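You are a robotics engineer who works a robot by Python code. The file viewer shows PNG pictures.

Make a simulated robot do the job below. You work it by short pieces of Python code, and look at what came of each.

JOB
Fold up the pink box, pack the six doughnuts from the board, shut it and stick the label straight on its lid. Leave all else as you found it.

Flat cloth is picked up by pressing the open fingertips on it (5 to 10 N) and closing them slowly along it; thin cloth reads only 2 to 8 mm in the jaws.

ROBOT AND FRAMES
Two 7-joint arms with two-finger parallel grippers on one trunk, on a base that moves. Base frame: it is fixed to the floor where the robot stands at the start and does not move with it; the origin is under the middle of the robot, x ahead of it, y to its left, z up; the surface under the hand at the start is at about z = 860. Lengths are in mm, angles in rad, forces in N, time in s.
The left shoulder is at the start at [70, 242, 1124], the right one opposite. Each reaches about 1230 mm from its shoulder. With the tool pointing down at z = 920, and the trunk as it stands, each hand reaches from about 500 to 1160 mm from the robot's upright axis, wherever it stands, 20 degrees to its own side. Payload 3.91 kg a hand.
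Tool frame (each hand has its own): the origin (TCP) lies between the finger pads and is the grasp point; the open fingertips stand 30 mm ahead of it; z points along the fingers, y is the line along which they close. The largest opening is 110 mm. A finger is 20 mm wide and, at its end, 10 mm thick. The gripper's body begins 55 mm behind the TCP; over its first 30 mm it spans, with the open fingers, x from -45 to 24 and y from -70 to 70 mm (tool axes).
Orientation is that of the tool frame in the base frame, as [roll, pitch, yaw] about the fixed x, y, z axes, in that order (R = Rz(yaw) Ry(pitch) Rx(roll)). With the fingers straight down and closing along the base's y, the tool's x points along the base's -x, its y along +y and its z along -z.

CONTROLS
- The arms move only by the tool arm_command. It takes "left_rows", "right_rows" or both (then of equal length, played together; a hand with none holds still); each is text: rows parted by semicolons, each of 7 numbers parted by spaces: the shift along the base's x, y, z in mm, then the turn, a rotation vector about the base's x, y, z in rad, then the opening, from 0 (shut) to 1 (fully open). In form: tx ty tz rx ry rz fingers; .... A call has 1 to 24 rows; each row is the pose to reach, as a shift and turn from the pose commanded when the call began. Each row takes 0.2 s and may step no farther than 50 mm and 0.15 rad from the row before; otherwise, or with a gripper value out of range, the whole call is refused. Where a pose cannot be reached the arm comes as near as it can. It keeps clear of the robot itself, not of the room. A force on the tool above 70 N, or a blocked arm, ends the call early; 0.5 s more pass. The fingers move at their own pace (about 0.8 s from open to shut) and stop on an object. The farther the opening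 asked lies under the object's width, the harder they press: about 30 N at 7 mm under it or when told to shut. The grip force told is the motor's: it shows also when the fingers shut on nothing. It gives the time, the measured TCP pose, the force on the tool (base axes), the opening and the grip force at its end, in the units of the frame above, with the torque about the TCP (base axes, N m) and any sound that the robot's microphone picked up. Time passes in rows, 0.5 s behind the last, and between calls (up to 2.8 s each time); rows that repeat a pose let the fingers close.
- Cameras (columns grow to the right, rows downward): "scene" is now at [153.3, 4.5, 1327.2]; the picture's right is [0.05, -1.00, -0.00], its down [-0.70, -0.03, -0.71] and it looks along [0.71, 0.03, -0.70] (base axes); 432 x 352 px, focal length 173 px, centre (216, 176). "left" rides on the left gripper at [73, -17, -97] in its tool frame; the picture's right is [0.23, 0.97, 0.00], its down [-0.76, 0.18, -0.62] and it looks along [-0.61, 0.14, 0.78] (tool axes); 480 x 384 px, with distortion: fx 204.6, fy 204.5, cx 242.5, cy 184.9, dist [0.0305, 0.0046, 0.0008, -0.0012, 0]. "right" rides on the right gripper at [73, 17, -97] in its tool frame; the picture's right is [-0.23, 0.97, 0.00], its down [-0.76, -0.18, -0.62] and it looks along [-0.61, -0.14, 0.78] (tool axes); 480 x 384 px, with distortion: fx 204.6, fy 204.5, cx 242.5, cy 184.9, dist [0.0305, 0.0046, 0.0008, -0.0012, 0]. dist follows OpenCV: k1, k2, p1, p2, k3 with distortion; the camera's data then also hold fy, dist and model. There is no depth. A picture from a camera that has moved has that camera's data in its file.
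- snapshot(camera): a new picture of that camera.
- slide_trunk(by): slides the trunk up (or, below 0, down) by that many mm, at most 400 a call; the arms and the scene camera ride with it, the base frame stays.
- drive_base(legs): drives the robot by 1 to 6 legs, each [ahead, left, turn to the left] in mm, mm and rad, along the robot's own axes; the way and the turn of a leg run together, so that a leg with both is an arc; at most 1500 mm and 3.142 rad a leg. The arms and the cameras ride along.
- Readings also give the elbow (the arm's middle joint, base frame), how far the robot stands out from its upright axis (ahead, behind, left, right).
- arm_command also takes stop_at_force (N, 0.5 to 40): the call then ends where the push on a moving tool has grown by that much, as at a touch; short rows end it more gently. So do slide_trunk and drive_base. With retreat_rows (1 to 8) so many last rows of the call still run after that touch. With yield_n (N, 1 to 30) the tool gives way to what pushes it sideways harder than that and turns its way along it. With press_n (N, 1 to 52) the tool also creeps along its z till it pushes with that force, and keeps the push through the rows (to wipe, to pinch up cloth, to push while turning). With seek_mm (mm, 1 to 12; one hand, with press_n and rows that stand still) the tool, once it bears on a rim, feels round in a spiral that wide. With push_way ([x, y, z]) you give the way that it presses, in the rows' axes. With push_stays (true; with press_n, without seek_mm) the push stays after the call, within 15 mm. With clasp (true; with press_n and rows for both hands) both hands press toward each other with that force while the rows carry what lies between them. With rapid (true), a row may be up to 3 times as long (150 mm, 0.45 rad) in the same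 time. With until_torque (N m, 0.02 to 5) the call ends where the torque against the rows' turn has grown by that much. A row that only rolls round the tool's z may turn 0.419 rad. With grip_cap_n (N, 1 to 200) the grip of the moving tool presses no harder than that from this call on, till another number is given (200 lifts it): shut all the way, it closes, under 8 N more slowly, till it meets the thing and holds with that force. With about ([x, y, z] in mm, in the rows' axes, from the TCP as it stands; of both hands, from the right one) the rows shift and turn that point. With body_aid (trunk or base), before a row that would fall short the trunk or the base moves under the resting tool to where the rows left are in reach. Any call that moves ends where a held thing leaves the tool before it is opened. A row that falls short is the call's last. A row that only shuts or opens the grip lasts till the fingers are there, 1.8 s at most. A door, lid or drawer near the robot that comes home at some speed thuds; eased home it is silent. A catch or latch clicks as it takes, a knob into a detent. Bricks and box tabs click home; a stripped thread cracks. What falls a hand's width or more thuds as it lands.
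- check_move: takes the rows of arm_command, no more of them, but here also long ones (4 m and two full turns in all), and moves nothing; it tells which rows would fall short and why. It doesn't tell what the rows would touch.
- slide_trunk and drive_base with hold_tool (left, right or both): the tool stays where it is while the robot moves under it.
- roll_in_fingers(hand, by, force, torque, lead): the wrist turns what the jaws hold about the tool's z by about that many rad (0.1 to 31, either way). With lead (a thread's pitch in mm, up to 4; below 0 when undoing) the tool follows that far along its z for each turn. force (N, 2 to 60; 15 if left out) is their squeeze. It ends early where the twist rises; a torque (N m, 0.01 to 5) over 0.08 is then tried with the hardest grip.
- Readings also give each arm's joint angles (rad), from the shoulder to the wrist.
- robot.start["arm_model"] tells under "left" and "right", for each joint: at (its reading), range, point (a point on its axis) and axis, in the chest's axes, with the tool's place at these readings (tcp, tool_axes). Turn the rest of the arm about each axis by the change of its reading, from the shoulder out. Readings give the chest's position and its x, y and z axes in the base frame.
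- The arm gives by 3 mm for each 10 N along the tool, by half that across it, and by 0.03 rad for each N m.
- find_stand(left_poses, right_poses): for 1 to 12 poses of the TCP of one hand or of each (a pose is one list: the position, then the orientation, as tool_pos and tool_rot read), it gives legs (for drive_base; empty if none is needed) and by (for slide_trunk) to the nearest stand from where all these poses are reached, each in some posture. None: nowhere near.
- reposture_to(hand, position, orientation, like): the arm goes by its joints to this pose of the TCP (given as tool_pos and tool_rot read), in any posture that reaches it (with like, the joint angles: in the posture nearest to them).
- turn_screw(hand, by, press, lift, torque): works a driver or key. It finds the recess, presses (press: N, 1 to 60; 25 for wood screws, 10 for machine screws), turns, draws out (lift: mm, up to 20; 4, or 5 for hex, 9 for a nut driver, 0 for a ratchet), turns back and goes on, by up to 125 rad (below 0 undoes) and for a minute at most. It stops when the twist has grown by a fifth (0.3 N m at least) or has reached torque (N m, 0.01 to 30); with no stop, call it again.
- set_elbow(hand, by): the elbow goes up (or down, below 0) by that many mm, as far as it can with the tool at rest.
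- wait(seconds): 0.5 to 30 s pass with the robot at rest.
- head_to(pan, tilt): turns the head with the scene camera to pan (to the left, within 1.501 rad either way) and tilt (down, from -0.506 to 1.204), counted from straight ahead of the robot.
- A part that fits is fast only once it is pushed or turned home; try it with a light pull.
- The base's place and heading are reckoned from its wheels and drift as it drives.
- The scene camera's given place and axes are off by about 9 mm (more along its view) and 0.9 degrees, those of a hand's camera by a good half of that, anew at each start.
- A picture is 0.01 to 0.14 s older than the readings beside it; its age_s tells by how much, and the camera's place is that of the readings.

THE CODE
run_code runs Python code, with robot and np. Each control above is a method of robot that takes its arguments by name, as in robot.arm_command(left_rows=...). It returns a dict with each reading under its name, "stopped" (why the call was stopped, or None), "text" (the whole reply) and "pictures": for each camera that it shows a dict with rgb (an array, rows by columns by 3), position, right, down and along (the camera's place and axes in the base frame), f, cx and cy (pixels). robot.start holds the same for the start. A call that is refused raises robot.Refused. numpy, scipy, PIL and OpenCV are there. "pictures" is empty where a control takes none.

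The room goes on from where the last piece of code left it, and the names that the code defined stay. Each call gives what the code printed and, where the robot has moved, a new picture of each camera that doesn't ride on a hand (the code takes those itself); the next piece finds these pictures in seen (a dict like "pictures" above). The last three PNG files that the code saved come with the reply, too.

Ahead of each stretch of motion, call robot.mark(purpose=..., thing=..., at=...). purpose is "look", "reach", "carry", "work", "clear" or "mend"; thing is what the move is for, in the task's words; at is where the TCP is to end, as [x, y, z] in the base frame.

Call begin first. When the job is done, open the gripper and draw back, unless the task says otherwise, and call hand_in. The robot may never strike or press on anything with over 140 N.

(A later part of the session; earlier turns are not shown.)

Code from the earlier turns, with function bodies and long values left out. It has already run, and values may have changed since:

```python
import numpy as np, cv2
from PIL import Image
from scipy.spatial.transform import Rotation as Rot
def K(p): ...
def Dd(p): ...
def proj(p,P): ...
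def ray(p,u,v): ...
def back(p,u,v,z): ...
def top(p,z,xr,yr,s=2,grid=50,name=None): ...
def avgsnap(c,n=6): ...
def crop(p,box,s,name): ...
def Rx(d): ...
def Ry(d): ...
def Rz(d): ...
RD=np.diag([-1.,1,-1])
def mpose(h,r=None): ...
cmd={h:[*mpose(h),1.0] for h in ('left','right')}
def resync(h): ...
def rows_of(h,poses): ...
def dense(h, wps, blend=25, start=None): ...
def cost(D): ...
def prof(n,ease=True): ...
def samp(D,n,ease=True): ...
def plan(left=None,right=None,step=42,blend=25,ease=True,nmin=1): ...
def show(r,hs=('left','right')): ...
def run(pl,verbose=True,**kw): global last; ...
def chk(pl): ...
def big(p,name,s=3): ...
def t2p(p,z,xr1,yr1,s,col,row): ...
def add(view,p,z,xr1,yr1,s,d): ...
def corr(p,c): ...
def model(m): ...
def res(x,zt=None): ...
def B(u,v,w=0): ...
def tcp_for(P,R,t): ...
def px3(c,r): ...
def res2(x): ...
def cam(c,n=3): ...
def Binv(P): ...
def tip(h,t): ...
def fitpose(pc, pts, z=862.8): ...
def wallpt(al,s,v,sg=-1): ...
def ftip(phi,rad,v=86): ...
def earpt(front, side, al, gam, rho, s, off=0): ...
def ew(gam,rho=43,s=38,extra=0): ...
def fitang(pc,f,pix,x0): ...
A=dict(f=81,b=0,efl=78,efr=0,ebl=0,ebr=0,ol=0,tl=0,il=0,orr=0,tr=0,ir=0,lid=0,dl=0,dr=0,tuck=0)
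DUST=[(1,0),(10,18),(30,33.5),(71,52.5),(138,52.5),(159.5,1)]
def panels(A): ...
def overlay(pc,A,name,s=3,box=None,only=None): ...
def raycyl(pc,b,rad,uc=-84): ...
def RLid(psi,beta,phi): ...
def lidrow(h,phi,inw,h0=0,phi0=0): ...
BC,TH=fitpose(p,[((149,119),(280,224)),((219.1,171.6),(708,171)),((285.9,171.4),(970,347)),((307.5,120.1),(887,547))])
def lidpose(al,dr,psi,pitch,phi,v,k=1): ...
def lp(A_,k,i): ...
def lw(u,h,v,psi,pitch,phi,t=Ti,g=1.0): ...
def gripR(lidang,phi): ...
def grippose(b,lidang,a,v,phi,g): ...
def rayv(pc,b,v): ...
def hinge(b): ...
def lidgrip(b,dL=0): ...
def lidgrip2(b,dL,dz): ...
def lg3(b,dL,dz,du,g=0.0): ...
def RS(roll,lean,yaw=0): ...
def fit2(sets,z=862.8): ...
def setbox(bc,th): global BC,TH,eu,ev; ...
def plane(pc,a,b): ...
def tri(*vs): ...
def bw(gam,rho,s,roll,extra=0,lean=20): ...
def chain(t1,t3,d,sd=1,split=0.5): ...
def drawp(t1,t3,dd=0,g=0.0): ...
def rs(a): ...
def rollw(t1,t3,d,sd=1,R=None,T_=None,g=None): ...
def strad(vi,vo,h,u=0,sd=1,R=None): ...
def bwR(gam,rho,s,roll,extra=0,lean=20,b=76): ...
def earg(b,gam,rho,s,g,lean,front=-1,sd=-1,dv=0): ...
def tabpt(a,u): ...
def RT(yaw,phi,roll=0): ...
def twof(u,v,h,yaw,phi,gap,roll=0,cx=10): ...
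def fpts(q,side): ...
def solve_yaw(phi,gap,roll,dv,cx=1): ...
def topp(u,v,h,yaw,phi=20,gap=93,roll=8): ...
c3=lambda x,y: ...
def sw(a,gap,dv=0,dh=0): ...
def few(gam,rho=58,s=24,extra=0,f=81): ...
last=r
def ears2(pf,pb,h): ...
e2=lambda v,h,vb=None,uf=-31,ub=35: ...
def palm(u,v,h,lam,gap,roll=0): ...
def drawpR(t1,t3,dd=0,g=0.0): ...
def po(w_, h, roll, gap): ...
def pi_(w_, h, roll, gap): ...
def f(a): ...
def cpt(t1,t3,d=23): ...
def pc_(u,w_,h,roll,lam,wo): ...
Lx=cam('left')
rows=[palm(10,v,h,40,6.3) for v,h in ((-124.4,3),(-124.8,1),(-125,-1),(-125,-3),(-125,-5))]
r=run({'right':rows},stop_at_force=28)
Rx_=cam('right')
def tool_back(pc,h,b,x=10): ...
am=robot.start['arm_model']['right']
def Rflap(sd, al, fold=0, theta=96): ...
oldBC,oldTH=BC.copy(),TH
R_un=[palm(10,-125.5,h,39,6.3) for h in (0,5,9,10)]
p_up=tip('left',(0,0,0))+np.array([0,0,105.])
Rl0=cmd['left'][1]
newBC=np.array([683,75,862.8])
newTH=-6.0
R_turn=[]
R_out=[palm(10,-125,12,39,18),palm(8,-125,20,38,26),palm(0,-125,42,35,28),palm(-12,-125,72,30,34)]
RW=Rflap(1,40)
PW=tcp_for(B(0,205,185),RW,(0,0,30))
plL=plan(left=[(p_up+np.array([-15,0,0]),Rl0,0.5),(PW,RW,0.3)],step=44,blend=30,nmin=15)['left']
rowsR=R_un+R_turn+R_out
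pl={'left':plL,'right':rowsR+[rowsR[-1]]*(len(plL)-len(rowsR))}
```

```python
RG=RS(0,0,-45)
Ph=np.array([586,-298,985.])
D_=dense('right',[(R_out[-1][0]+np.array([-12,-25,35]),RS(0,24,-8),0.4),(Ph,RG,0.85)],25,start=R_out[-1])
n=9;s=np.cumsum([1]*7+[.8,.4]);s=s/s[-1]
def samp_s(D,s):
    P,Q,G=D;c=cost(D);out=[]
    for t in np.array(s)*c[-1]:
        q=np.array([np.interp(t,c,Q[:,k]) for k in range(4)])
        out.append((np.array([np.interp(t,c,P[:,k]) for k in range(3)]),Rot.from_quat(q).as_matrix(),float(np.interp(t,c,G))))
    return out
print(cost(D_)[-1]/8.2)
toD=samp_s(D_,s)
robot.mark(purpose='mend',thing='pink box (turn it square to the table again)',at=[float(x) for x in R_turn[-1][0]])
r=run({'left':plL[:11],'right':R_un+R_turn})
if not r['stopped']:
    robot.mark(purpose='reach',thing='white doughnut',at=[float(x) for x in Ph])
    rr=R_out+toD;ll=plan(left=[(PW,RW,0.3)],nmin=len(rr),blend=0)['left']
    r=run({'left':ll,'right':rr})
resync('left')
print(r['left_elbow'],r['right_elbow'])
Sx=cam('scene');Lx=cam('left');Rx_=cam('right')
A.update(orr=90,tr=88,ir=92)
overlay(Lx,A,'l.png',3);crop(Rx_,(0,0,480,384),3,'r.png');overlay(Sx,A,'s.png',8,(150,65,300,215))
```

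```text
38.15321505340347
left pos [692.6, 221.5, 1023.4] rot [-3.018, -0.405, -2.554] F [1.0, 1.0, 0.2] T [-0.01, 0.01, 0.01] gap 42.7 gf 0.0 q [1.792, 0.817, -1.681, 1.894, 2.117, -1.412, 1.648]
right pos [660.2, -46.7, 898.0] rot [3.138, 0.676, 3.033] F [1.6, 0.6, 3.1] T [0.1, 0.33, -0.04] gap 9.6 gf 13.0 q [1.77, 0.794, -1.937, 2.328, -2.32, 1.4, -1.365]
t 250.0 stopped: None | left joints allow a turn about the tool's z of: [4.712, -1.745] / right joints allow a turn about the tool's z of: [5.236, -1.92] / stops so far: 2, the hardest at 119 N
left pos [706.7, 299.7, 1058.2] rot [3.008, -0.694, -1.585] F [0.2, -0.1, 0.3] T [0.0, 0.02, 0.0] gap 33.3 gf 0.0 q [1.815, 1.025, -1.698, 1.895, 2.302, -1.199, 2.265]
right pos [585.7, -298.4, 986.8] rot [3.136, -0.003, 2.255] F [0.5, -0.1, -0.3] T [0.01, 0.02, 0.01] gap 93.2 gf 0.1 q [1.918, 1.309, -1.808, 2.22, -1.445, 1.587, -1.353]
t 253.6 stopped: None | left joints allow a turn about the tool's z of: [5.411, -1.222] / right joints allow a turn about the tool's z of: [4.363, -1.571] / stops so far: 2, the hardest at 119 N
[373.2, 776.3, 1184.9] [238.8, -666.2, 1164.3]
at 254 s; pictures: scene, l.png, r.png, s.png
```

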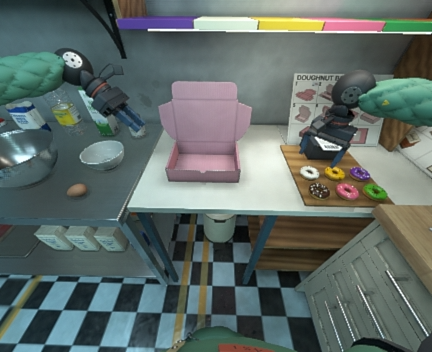

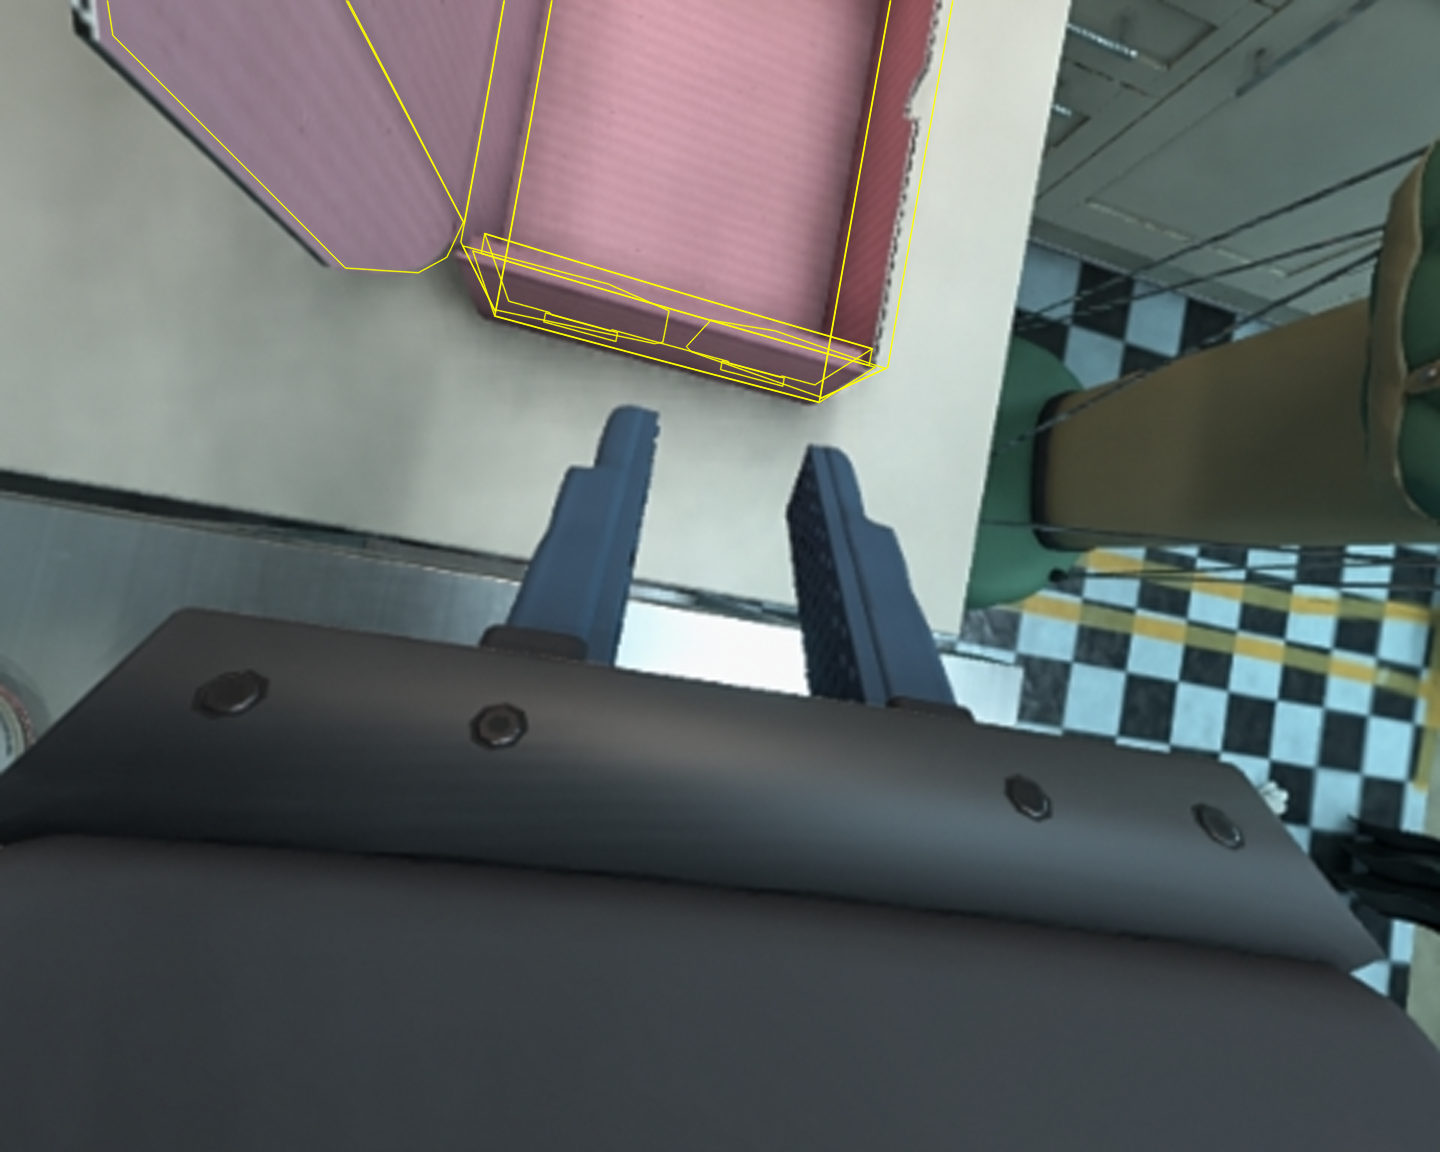

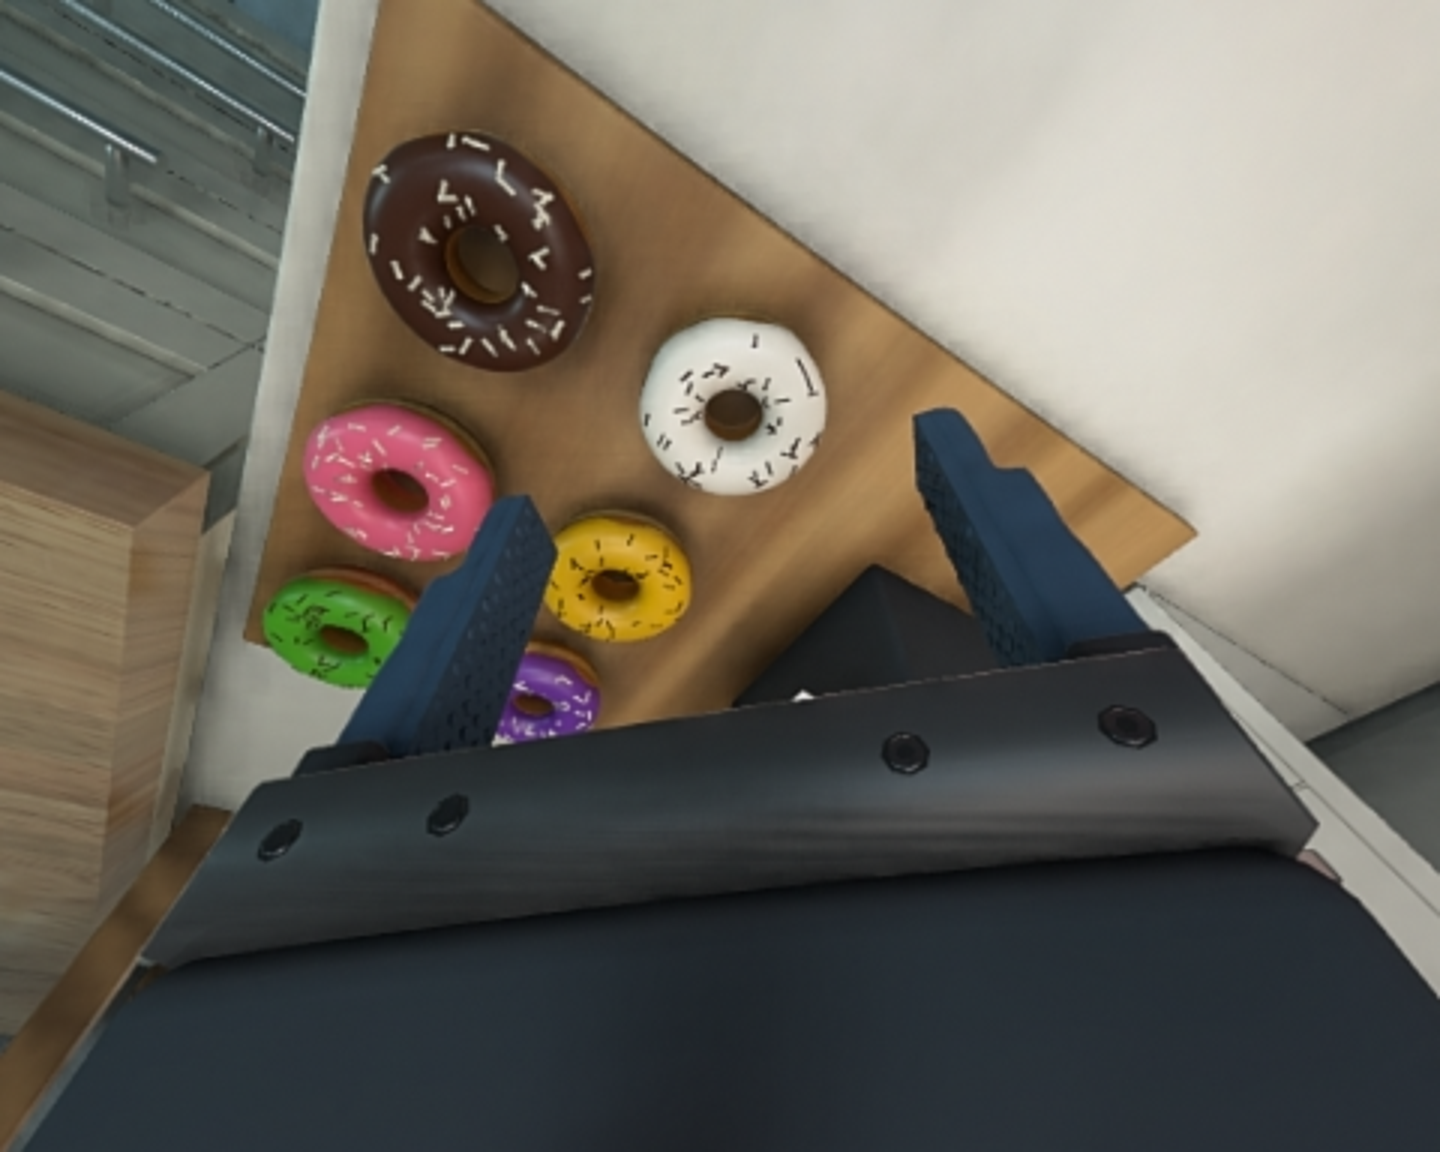

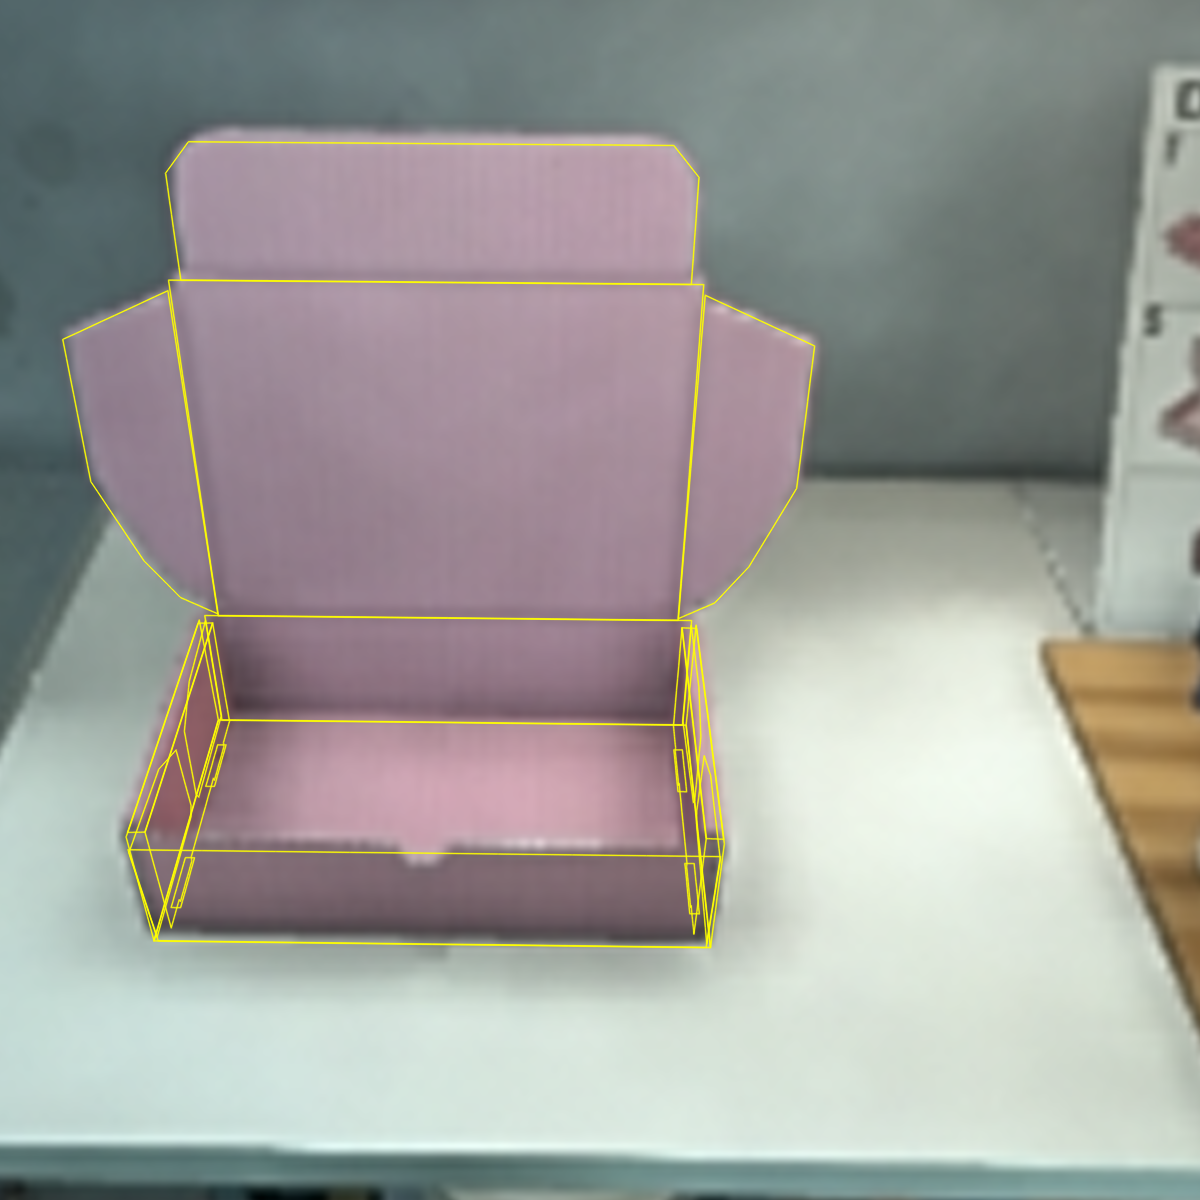

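```python
RD1=Rx_;SD1=Sx;LD1=Lx
from scipy.optimize import least_squares
outl={'white':[(733,316),(800,345),(826,405),(805,465),(740,495),(668,470),(640,410),(668,342)],
 'brown':[(465,130),(545,170),(590,245),(594,300),(560,358),(510,372),(430,345),(375,275),(364,215),(395,152)],
 'yellow':[(622,510),(675,535),(692,585),(672,628),(622,642),(565,625),(570,523)],
 'pink':[(375,398),(440,412),(485,455),(495,492),(430,562),(360,545),(312,495),(305,450),(330,412)],
 'green':[(335,567),(400,580),(345,688),(295,672),(263,625),(280,585)],
 'purple':[(540,642),(585,660),(602,700),(590,730)]}
def torus_res(pc,c,Rm,rm,pts,hs=1.0):
    ph=np.linspace(0,2*np.pi,180,endpoint=False);ring=np.c_[c[0]+Rm*np.cos(ph),c[1]+Rm*np.sin(ph),np.full(180,c[2])]-pc['position']
    out=[]
    for b in pts:
        d=ray(pc,*px3(*b));d=d/np.linalg.norm(d);out.append(np.sqrt(((ring-np.outer(ring@d,d))**2).sum(1)).min()-rm)
    return np.array(out)
D0={'white':(590,-304),'yellow':(582,-396),'purple':(571,-487),'brown':(503,-295),'pink':(495,-388),'green':(484,-478)}
DN={}
for k,pts in outl.items():
    if k in('purple',):
        f=least_squares(lambda x:torus_res(Rx_,(x[0],x[1],889),22.5,13,pts),[*D0[k]]);x=np.r_[f.x,22.5]
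    else:
        f=least_squares(lambda x:torus_res(Rx_,(x[0],x[1],889),x[2],13,pts),[*D0[k],22]);x=f.x
    DN[k]=x[:2];print(k,x.round(1),'dia',round(2*(x[2]+13),1),f.fun.round(1))
def drawD(pc,name,s,box=None,cs=None,z=889):
    im=cv2.resize(pc['rgb'],None,fx=s,fy=s,interpolation=cv2.INTER_CUBIC);ph=np.linspace(0,2*np.pi,60)
    for c in (cs if cs is not None else DN.values()):
        for rr,zz in((35.5,z),(9.5,z),(22.5,z+13)):
            uv=proj(pc,np.c_[c[0]+rr*np.cos(ph),c[1]+rr*np.sin(ph),np.full(60,zz)])*s+(s-1)/2
            if np.abs(uv).max()<6000: cv2.polylines(im,[(uv*8).astype(np.int32)],False,(0,255,255),1,cv2.LINE_AA,3)
    if box: im=im[box[1]*s:box[3]*s,box[0]*s:box[2]*s]
    Image.fromarray(im).save(name)
drawD(Rx_,'r.png',4,(70,30,300,260));drawD(Sx,'s.png',10,(275,115,400,215))
crop(Lx,(130,0,330,150),7,'l.png')
```

```text
white [ 594.1 -304.4   19.2] dia 64.4 [ 0.  -0.3  0.   0.5 -0.4 -0.2  0.2  0.1]
brown [ 506.9 -293.9   19.1] dia 64.2 [ 0.3 -0.  -0.4 -0.   0.5 -0.1 -0.2 -0.1  0.1 -0.1]
yellow [ 583.4 -394.9   19.8] dia 65.6 [ 0.6  0.3 -0.9  0.8 -0.3  0.2 -0.5]
pink [ 496.2 -384.2   19.9] dia 65.7 [ 0.2  0.7 -0.  -0.9  0.8  0.2 -0.5 -0.4  0.1]
green [ 488.1 -474.    21.7] dia 69.4 [-0.8  0.7 -0.8  0.8  0.2 -0.1]
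purple [ 570.5 -487.1   22.5] dia 71.0 [-0.4  0.6 -0.3 -0. ]
at 254 s; pictures: r.png, s.png, l.png
```

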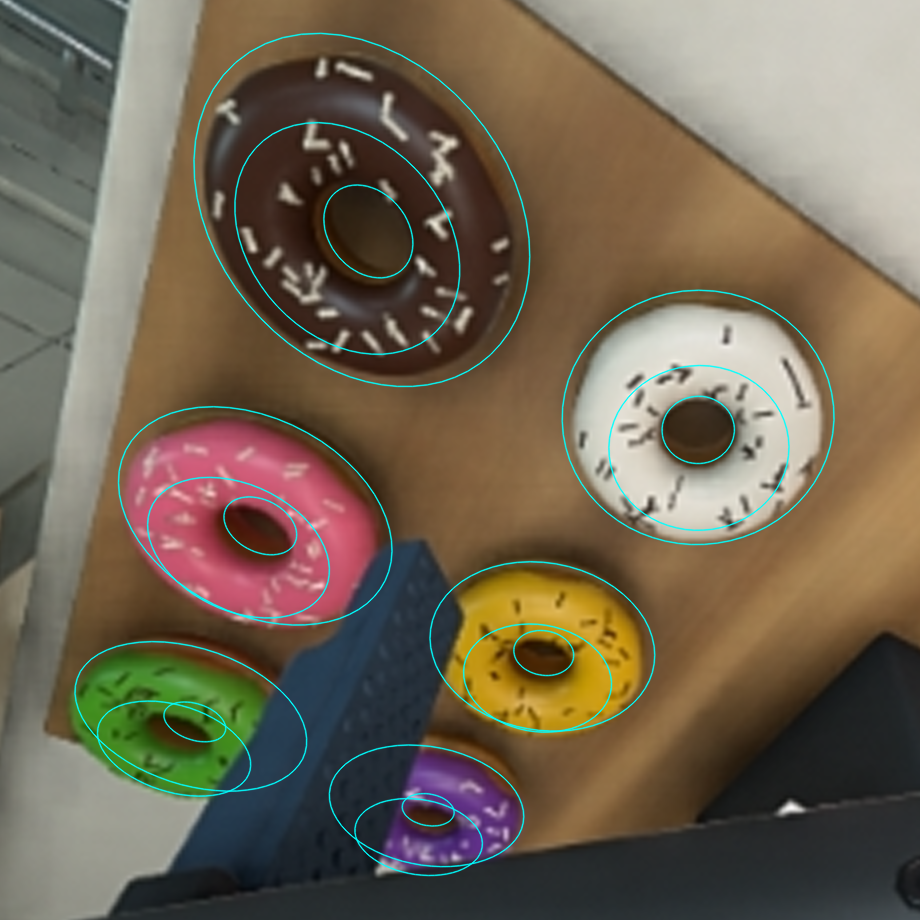

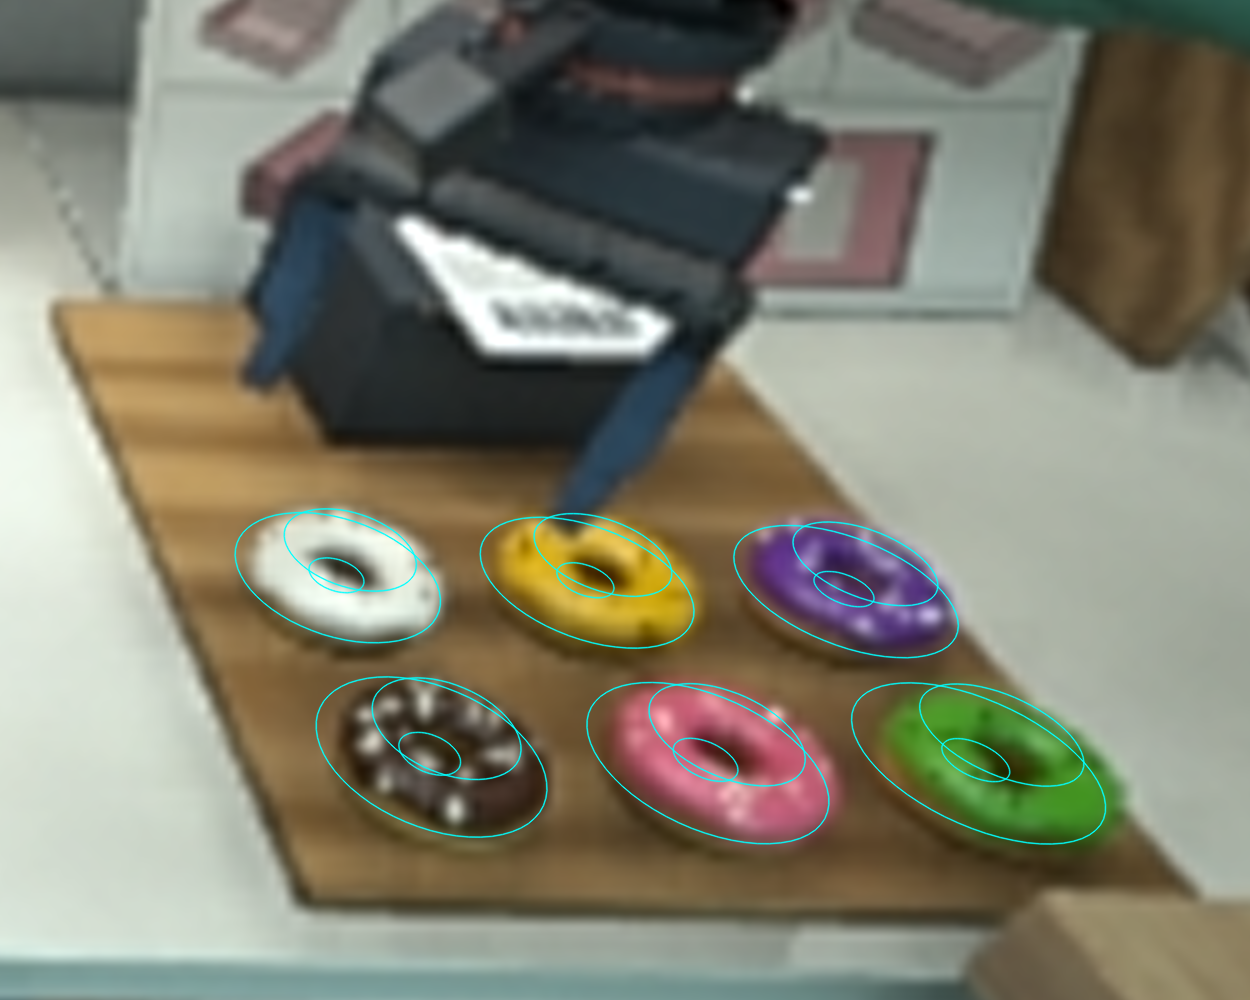

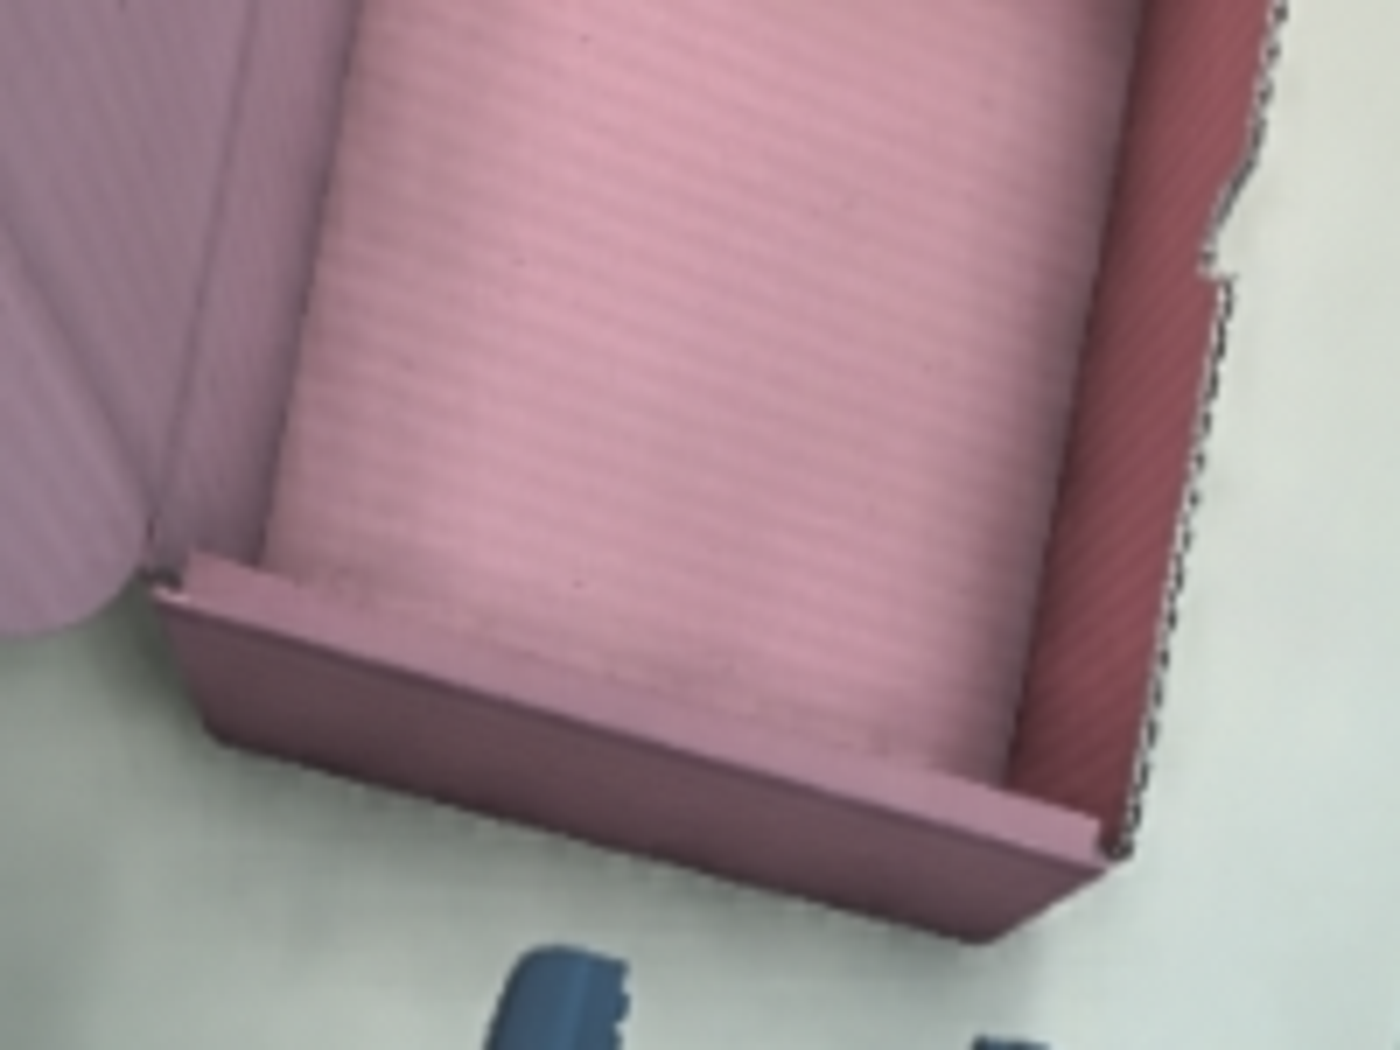

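```python
def s3(x,y,box,s): return ((box[0]+(x+.5)/s)*3-.5,(box[1]+(y+.5)/s)*3-.5)
print('board corner',tri((RD1,(1196,533)),(SD1,s3(55,302,(275,115),10))))
print('white hole',tri((RD1,(734,413)),(SD1,s3(343,572,(275,115),10))),'brown',tri((RD1,(483,262)),(SD1,s3(435,745,(275,115),10))),'pink',tri((RD1,(400,489)),(SD1,s3(725,750,(275,115),10))),'yel',tri((RD1,(617,584)),(SD1,s3(600,572,(275,115),10))))
def boxpts(x0,x1,y0,y1,z0,z1,st=5):
    g=[np.linspace(a,b,max(2,int((b-a)/st)+1)) for a,b in((x0,x1),(y0,y1),(z0,z1))]
    P=np.stack(np.meshgrid(*g,indexing='ij'),-1).reshape(-1,3)
    m=np.zeros(len(P),bool)
    for k in range(3): m|=(P[:,k]==g[k][0])|(P[:,k]==g[k][-1])
    return P[m]
def gpts(h,gap):
    cy=17 if h=='right' else -17;g=gap/2
    return {'f+':np.vstack([boxpts(-10,10,g,g+10,0,30,2.5),boxpts(-10,10,g,g+15,-55,0,2.5)]),'f-':np.vstack([boxpts(-10,10,-g-10,-g,0,30,2.5),boxpts(-10,10,-g-15,-g,-55,0,2.5)]),
      'body':boxpts(-45,24,-70,70,-120,-55),'cam':boxpts(55,95,cy-20,cy+20,-120,-80),'wrist':boxpts(-42,42,-42,42,-235,-120,10)}
def polydist(Q,poly):
    poly=np.array(poly,float);n=np.cross(poly[1]-poly[0],poly[-1]-poly[0]);n/=np.linalg.norm(n);ex=(poly[1]-poly[0])/np.linalg.norm(poly[1]-poly[0]);ey=np.cross(n,ex)
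    q=(Q-poly[0])@np.c_[ex,ey,n];p=(poly-poly[0])@np.c_[ex,ey]
    from matplotlib.path import Path
    ins=Path(p).contains_points(q[:,:2]);d=np.full(len(Q),1e9)
    for a,b in zip(p,np.roll(p,-1,0)):
        t=np.clip((q[:,:2]-a)@(b-a)/max((b-a)@(b-a),1e-9),0,1);d=np.minimum(d,np.linalg.norm(q[:,:2]-a-t[:,None]*(b-a),axis=1))
    d[ins]=0;return np.hypot(d,q[:,2])
try:
    import matplotlib
except Exception as e:
    print('no mpl')
    def polydist(Q,poly):
        poly=np.array(poly,float);n=np.cross(poly[1]-poly[0],poly[-1]-poly[0]);n/=np.linalg.norm(n);ex=(poly[1]-poly[0])/np.linalg.norm(poly[1]-poly[0]);ey=np.cross(n,ex)
        q=(Q-poly[0])@np.c_[ex,ey,n];p=(poly-poly[0])@np.c_[ex,ey];d=np.full(len(Q),1e9);ins=np.zeros(len(Q),bool)
        for a,b in zip(p,np.roll(p,-1,0)):
            t=np.clip((q[:,:2]-a)@(b-a)/max((b-a)@(b-a),1e-9),0,1);d=np.minimum(d,np.linalg.norm(q[:,:2]-a-t[:,None]*(b-a),axis=1))
            if a[1]!=b[1]: ins^=((a[1]>q[:,1])!=(b[1]>q[:,1]))&(q[:,0]<a[0]+(q[:,1]-a[1])*(b[0]-a[0])/(b[1]-a[1]))
        d[ins]=0;return np.hypot(d,q[:,2])
def clear(h,pose,A,keys=('f','b','il','ir','tl','tr','ol','orr','lid','dl','dr','tuck'),lim=12):
    p,R,g=pose;Pn=panels(A);out=[]
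    for nm,pts in gpts(h,g*110).items():
        Q=((pts@R.T+p)-BC)@Rz(TH)
        for k in keys:
            d=polydist(Q,Pn[k]).min()-1.1
            if d<lim: out.append(f'{nm}/{k}:{d:.1f}')
        if Q[:,2].min()<lim: out.append(f'{nm}/floor:{Q[:,2].min():.1f}')
    return ' '.join(out)
A.update(f=88,b=87,lid=-2)
def RDN(yaw,lam): return Rz(TH+yaw)@Ry(-lam)@RD
def dpose(c,yaw,lam,gap,dz=0):
    zc=30-(8-10*np.sin(np.radians(lam)))/np.cos(np.radians(lam));R=RDN(yaw,lam)
    return (tcp_for(np.array(c,float)+[0,0,dz],R,(0,0,zc)),R,gap/110)
SL={'bm':(36,0,0,0),'bl':(36,72,45,25),'br':(36,-72,-45,25),'fl':(-35,72,-45,0),'fm':(-35,0,-45,0),'fr':(-35,-72,-45,0)}
for k,(u,v,yw,lm) in SL.items(): print(k,clear('right',dpose(B(u,v,13),yw,lm,76),A))
```

```text
board corner [ 797.79 -274.91  875.96]
white hole [ 593.41 -304.55  891.17] brown [ 506.53 -292.8   893.55] pink [ 495.34 -385.88  893.38] yel [ 583.44 -397.23  891.75]
no mpl
bm f+/floor:5.0 f-/floor:5.0 body/lid:7.5
bl f+/il:5.8 f+/floor:5.0 f-/b:6.0 f-/floor:5.0 body/lid:-0.3 cam/f:5.7
br f+/b:6.0 f+/floor:5.0 f-/ir:5.8 f-/floor:5.0 body/lid:-0.3
fl f+/il:2.9 f+/tl:2.9 f+/ol:10.4 f+/floor:5.0 f-/f:4.6 f-/floor:5.0
fm f+/floor:5.0 f-/f:4.6 f-/floor:5.0
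fr f+/floor:5.0 f-/f:4.6 f-/ir:2.9 f-/tr:2.9 f-/orr:10.4 f-/floor:5.0
at 254 s; pictures: none, as the robot has not moved
```

```python
SL['bl']=(34.5,71.5,41,26);SL['br']=(34.5,-71.5,-41,26)
for k in('bl','br'): u,v,yw,lm=SL[k];print(k,clear('right',dpose(B(u,v,13),yw,lm,76),A))
DN={'white':(593.8,-304.5),'brown':(506.7,-293.3),'pink':(495.7,-385.3),'yellow':(583.4,-396),'purple':(571,-487),'green':(485.5,-476.5)}
gp=dpose((*DN['white'],889),-45,0,88)
pl=plan(right=[(gp[0]+[0,0,45],gp[1],gp[2]),gp],step=30,blend=20)
pl['right'].append((gp[0],gp[1],0.0))
robot.mark(purpose='reach',thing='white doughnut',at=[float(x) for x in gp[0]])
r=run(pl,grip_cap_n=6)
Rx_=cam('right');drawD(Rx_,'r.png',3)
```

```text
bl f+/il:4.6 f+/floor:5.0 f-/b:9.5 f-/floor:5.0 body/lid:5.7 cam/f:2.5
br f+/b:9.5 f+/floor:5.0 f-/ir:4.6 f-/floor:5.0 body/lid:5.7
right pos [593.4, -302.8, 913.1] rot [3.136, -0.005, 2.255] F [-0.7, -1.1, 1.1] T [0.01, 0.04, 0.01] gap 41.2 gf 3.9 q [1.81, 1.312, -1.857, 2.21, -1.555, 1.48, -1.367]
t 258.6 stopped: None | right joints allow a turn about the tool's z of: [4.363, -1.571] / stops so far: 2, the hardest at 119 N
at 259 s; pictures: scene, r.png
```

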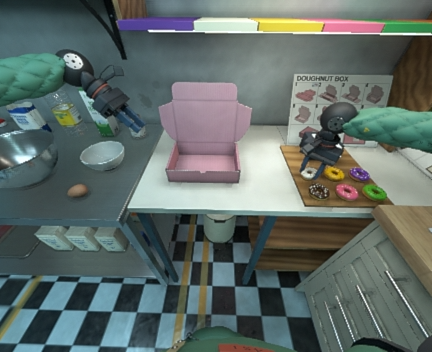

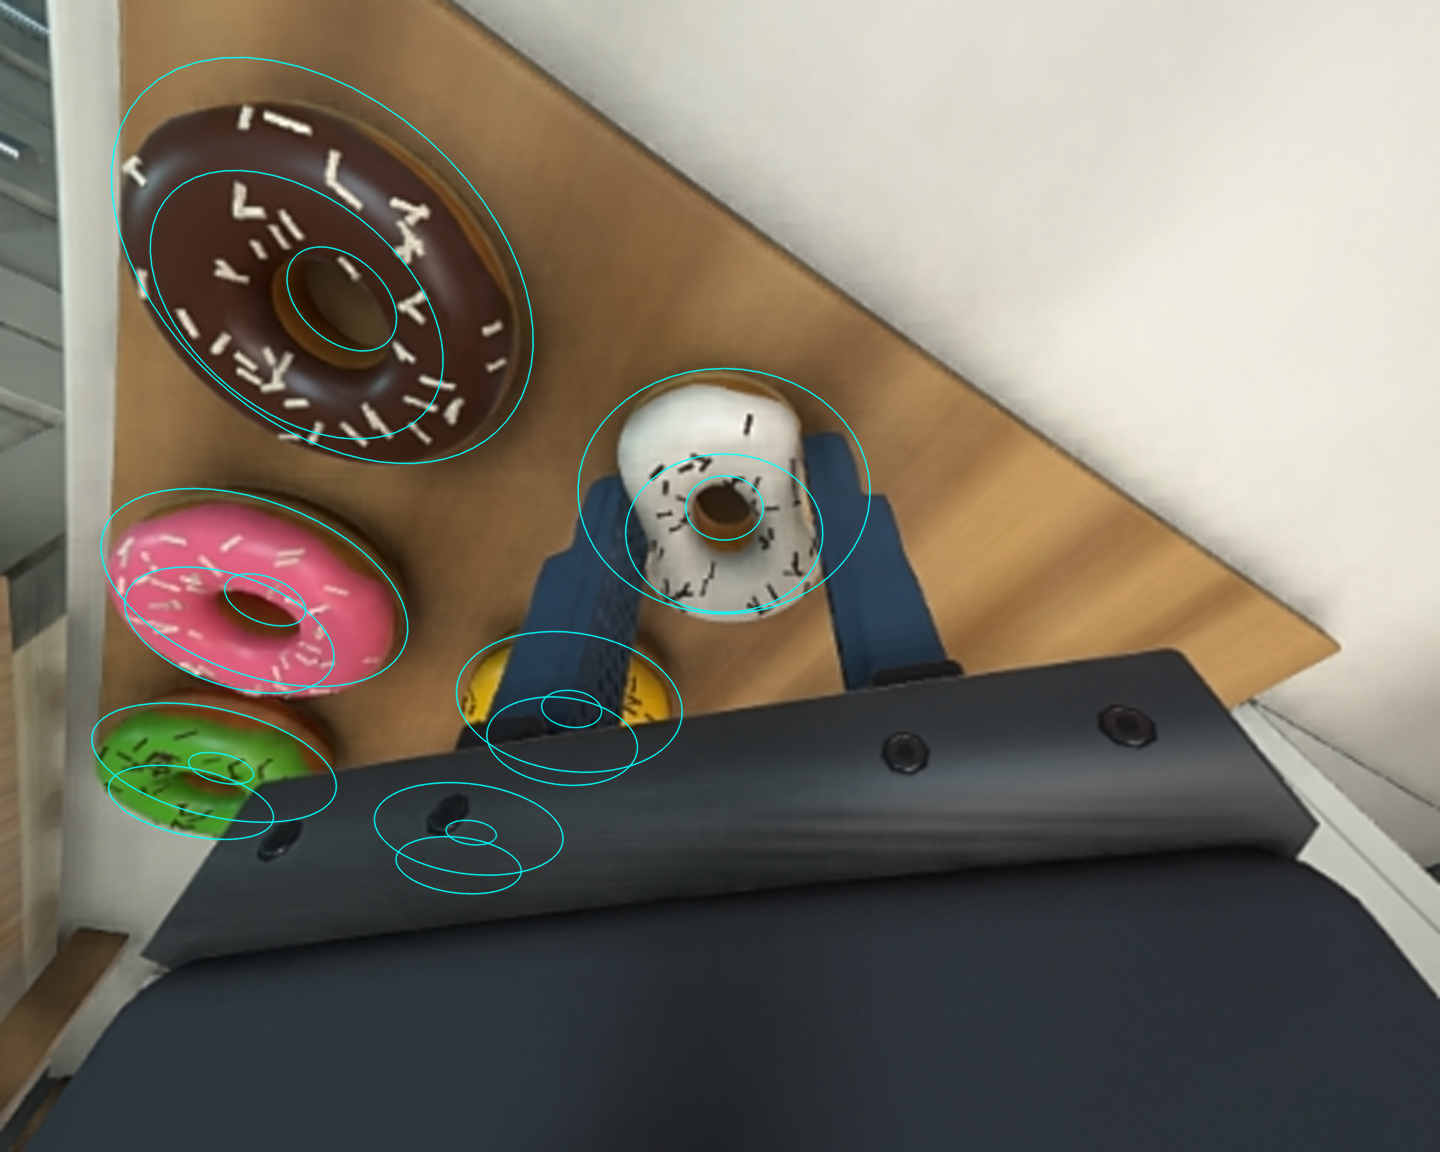

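```python
robot.mark(purpose='mend',thing='white doughnut (ease the grip)',at=[float(x) for x in gp[0]])
r=run({'right':[(gp[0],gp[1],58/110)]})
Rx_=cam('right');drawD(Rx_,'r.png',6,(170,100,320,240));print(r['text'])
```

```text
right pos [592.9, -302.4, 911.3] rot [3.138, 0.005, 2.258] F [-0.3, -0.5, 0.9] T [0.01, -0.01, -0.01] gap 57.7 gf 0.5 q [1.81, 1.311, -1.857, 2.211, -1.566, 1.484, -1.36]
t 260.1 stopped: None | right joints allow a turn about the tool's z of: [4.363, -1.571] / stops so far: 2, the hardest at 119 N
clock: 260.1
left_tool_pos: [706.7, 299.4, 1058.0]
left_tool_rot: [3.007, -0.693, -1.585]
left_force: [-0.4, 0.9, 0.0]
left_mean force: [0.21, 0.11, -0.03]
left_ft_torque: [0.05, -0.01, -0.03]
left_finger_gap: 33.3
left_gripper_force: 0.1
left_joint angles: [1.813, 1.025, -1.7, 1.897, 2.3, -1.196, 2.265]
left_elbow: [372.4, 773.8, 1186.5]
right_tool_pos: [592.9, -302.4, 911.3]
right_tool_rot: [3.138, 0.005, 2.258]
right_force: [-0.3, -0.5, 0.9]
right_mean force: [0.11, -0.05, 0.21]
right_ft_torque: [0.01, -0.01, -0.01]
right_finger_gap: 57.7
right_gripper_force: 0.5
right_joint angles: [1.81, 1.311, -1.857, 2.211, -1.566, 1.484, -1.36]
right_elbow: [242.2, -668.9, 1147.8]
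right joints allow a turn about the tool's z of: [4.363, -1.571]
trunk travel left (down, up): [-559.0, 381.0]
robot x, y, heading: [-0.6, 86.9, 0.002]
stands out: [804.0, 270.0, 772.0, 844.0]
chest position: [7.9, 88.8, 1115.6]
chest axes: [[1.0, 0.0026, -0.0079], [-0.0026, 1.0, 0.0006], [0.0079, -0.0006, 1.0]]
head pan, tilt: [-0.098, 0.77]
stops so far: 2, the hardest at 119 N
at 260 s; pictures: scene, r.png
```

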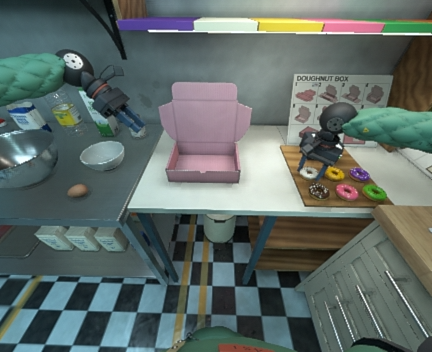

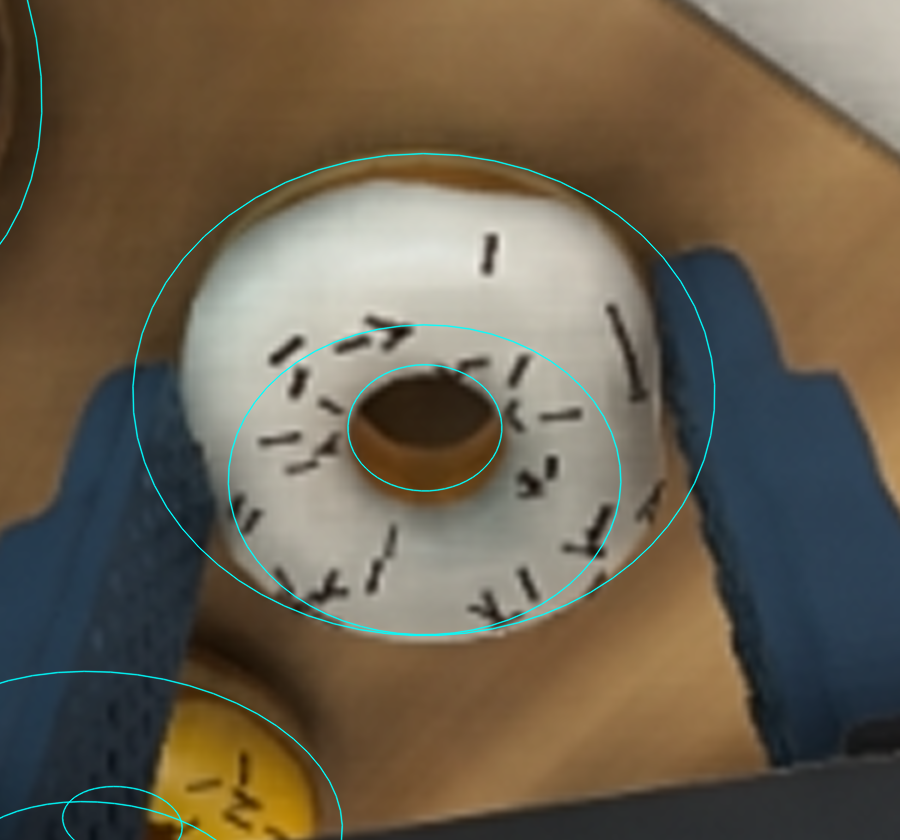

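```python
G=54.5/110
robot.mark(purpose='carry',thing='white doughnut',at=[float(x) for x in dpose(B(36,0,13),0,0,55)[0]])
r=run({'right':[(gp[0],gp[1],G),(gp[0]+[0,0,5],gp[1],G),(gp[0]+[0,0,17],gp[1],G),(gp[0]+[0,1,30],gp[1],G)]})
Rx_=cam('right');P_,R_=mpose('right');c=P_+R_@np.array([0,0,22.]);drawD(Rx_,'r.png',6,(170,100,320,240),cs=[c],z=c[2])
Sx=cam('scene');crop(Sx,(275,115,400,215),8,'s.png')
```

```text
right pos [593.8, -301.4, 943.4] rot [3.141, 0.0, 2.252] F [-0.8, 0.3, -1.0] T [0.01, -0.03, 0.0] gap 52.7 gf 1.4 q [1.85, 1.311, -1.836, 2.21, -1.515, 1.525, -1.36]
t 262.3 stopped: None | right joints allow a turn about the tool's z of: [4.363, -1.571] / stops so far: 2, the hardest at 119 N
at 263 s; pictures: scene, r.png, s.png
```

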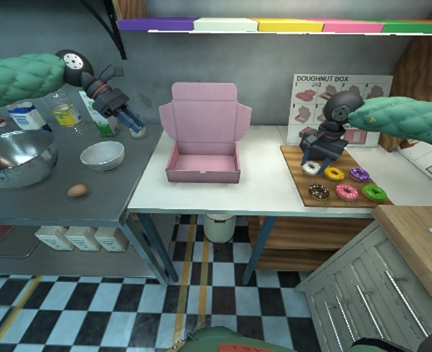

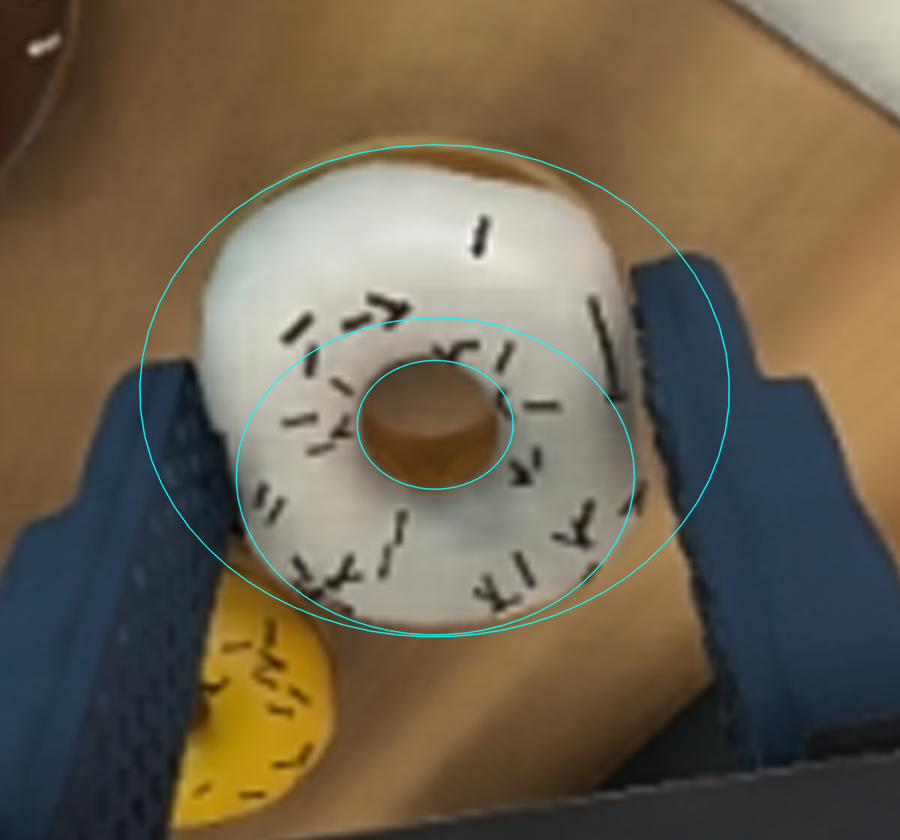

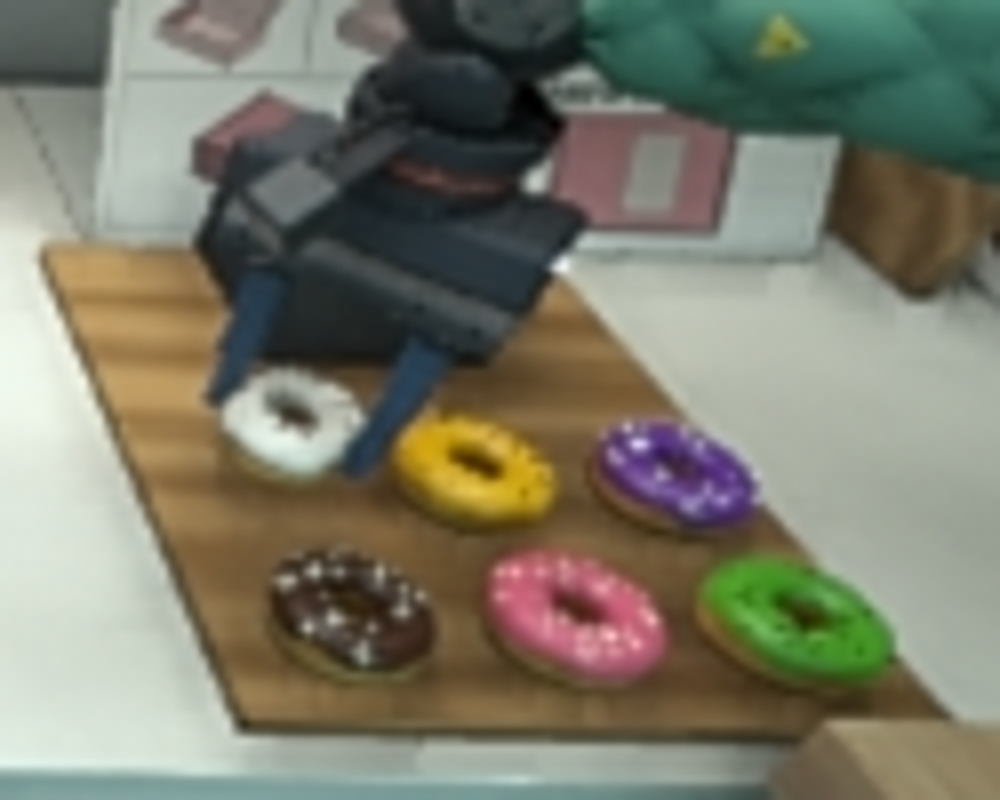

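```python
def carry(slot,G,via_u=5,du=0,dv=0):
    u,v,yw,lm=SL[slot];u+=du;v+=dv;p0,R0_,_=cmd['right']
    end=dpose(B(u,v,13.5),yw,lm,G*110);top_=dpose(B(u-4,v,106),yw,lm,G*110)
    zt=top_[0][2];w=[]
    if p0[2]<zt-45: w.append((np.r_[p0[:2],zt-45],R0_,G))
    d=top_[0][:2]-p0[:2];Rm=Rot.from_rotvec(0.15*Rot.from_matrix(end[1]@R0_.T).as_rotvec()).as_matrix()@R0_
    w+=[(np.r_[p0[:2]+d*0.15,zt],Rm,G),top_,dpose(B(u-1,v,60),yw,lm,G*110),end]
    return plan(right=w,step=40,blend=22)
pl=carry('bm',G)
for ps in pl['right']:
    s=clear('right',ps,A,lim=8)
    print(Binv(ps[0]+ps[1]@[0,0,22]).round(0),s)
```

```text
[ -47. -374.   70.] 
[ -40. -343.   94.] 
[ -33. -308.  106.] 
[ -25. -269.  106.] 
[ -17. -231.  106.] 
[  -9. -193.  106.] 
[  -1. -155.  106.] 
[   8. -116.  106.] 
[ 16. -78. 106.] 
[ 24. -40. 106.] 
[32. -4. 99.] 
[35. -0. 60.] 
[36. -0. 29.] 
[36. -0. 13.] f+/floor:5.5 f-/floor:5.5 body/lid:7.5
at 263 s; pictures: none, as the robot has not moved
```

```python
r=run(pl)
Rx_=cam('right');overlay(Rx_,A,'r.png',3);Lx=cam('left');overlay(Lx,A,'l.png',5,(130,0,340,150));print(Binv(tip('right',(0,0,22))))
```

```text
right pos [717.7, 73.2, 901.4] rot [3.133, 0.001, 3.038] F [-0.1, -0.8, 0.5] T [0.0, -0.01, 0.02] gap 54.8 gf 1.3 q [1.735, 0.536, -1.794, 1.88, -1.487, 1.384, -1.716]
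t 267.0 stopped: None | right joints allow a turn about the tool's z of: [4.712, -1.222] / stops so far: 2, the hardest at 119 N
[34.72  2.03 16.6 ]
at 267 s; pictures: scene, r.png, l.png
```

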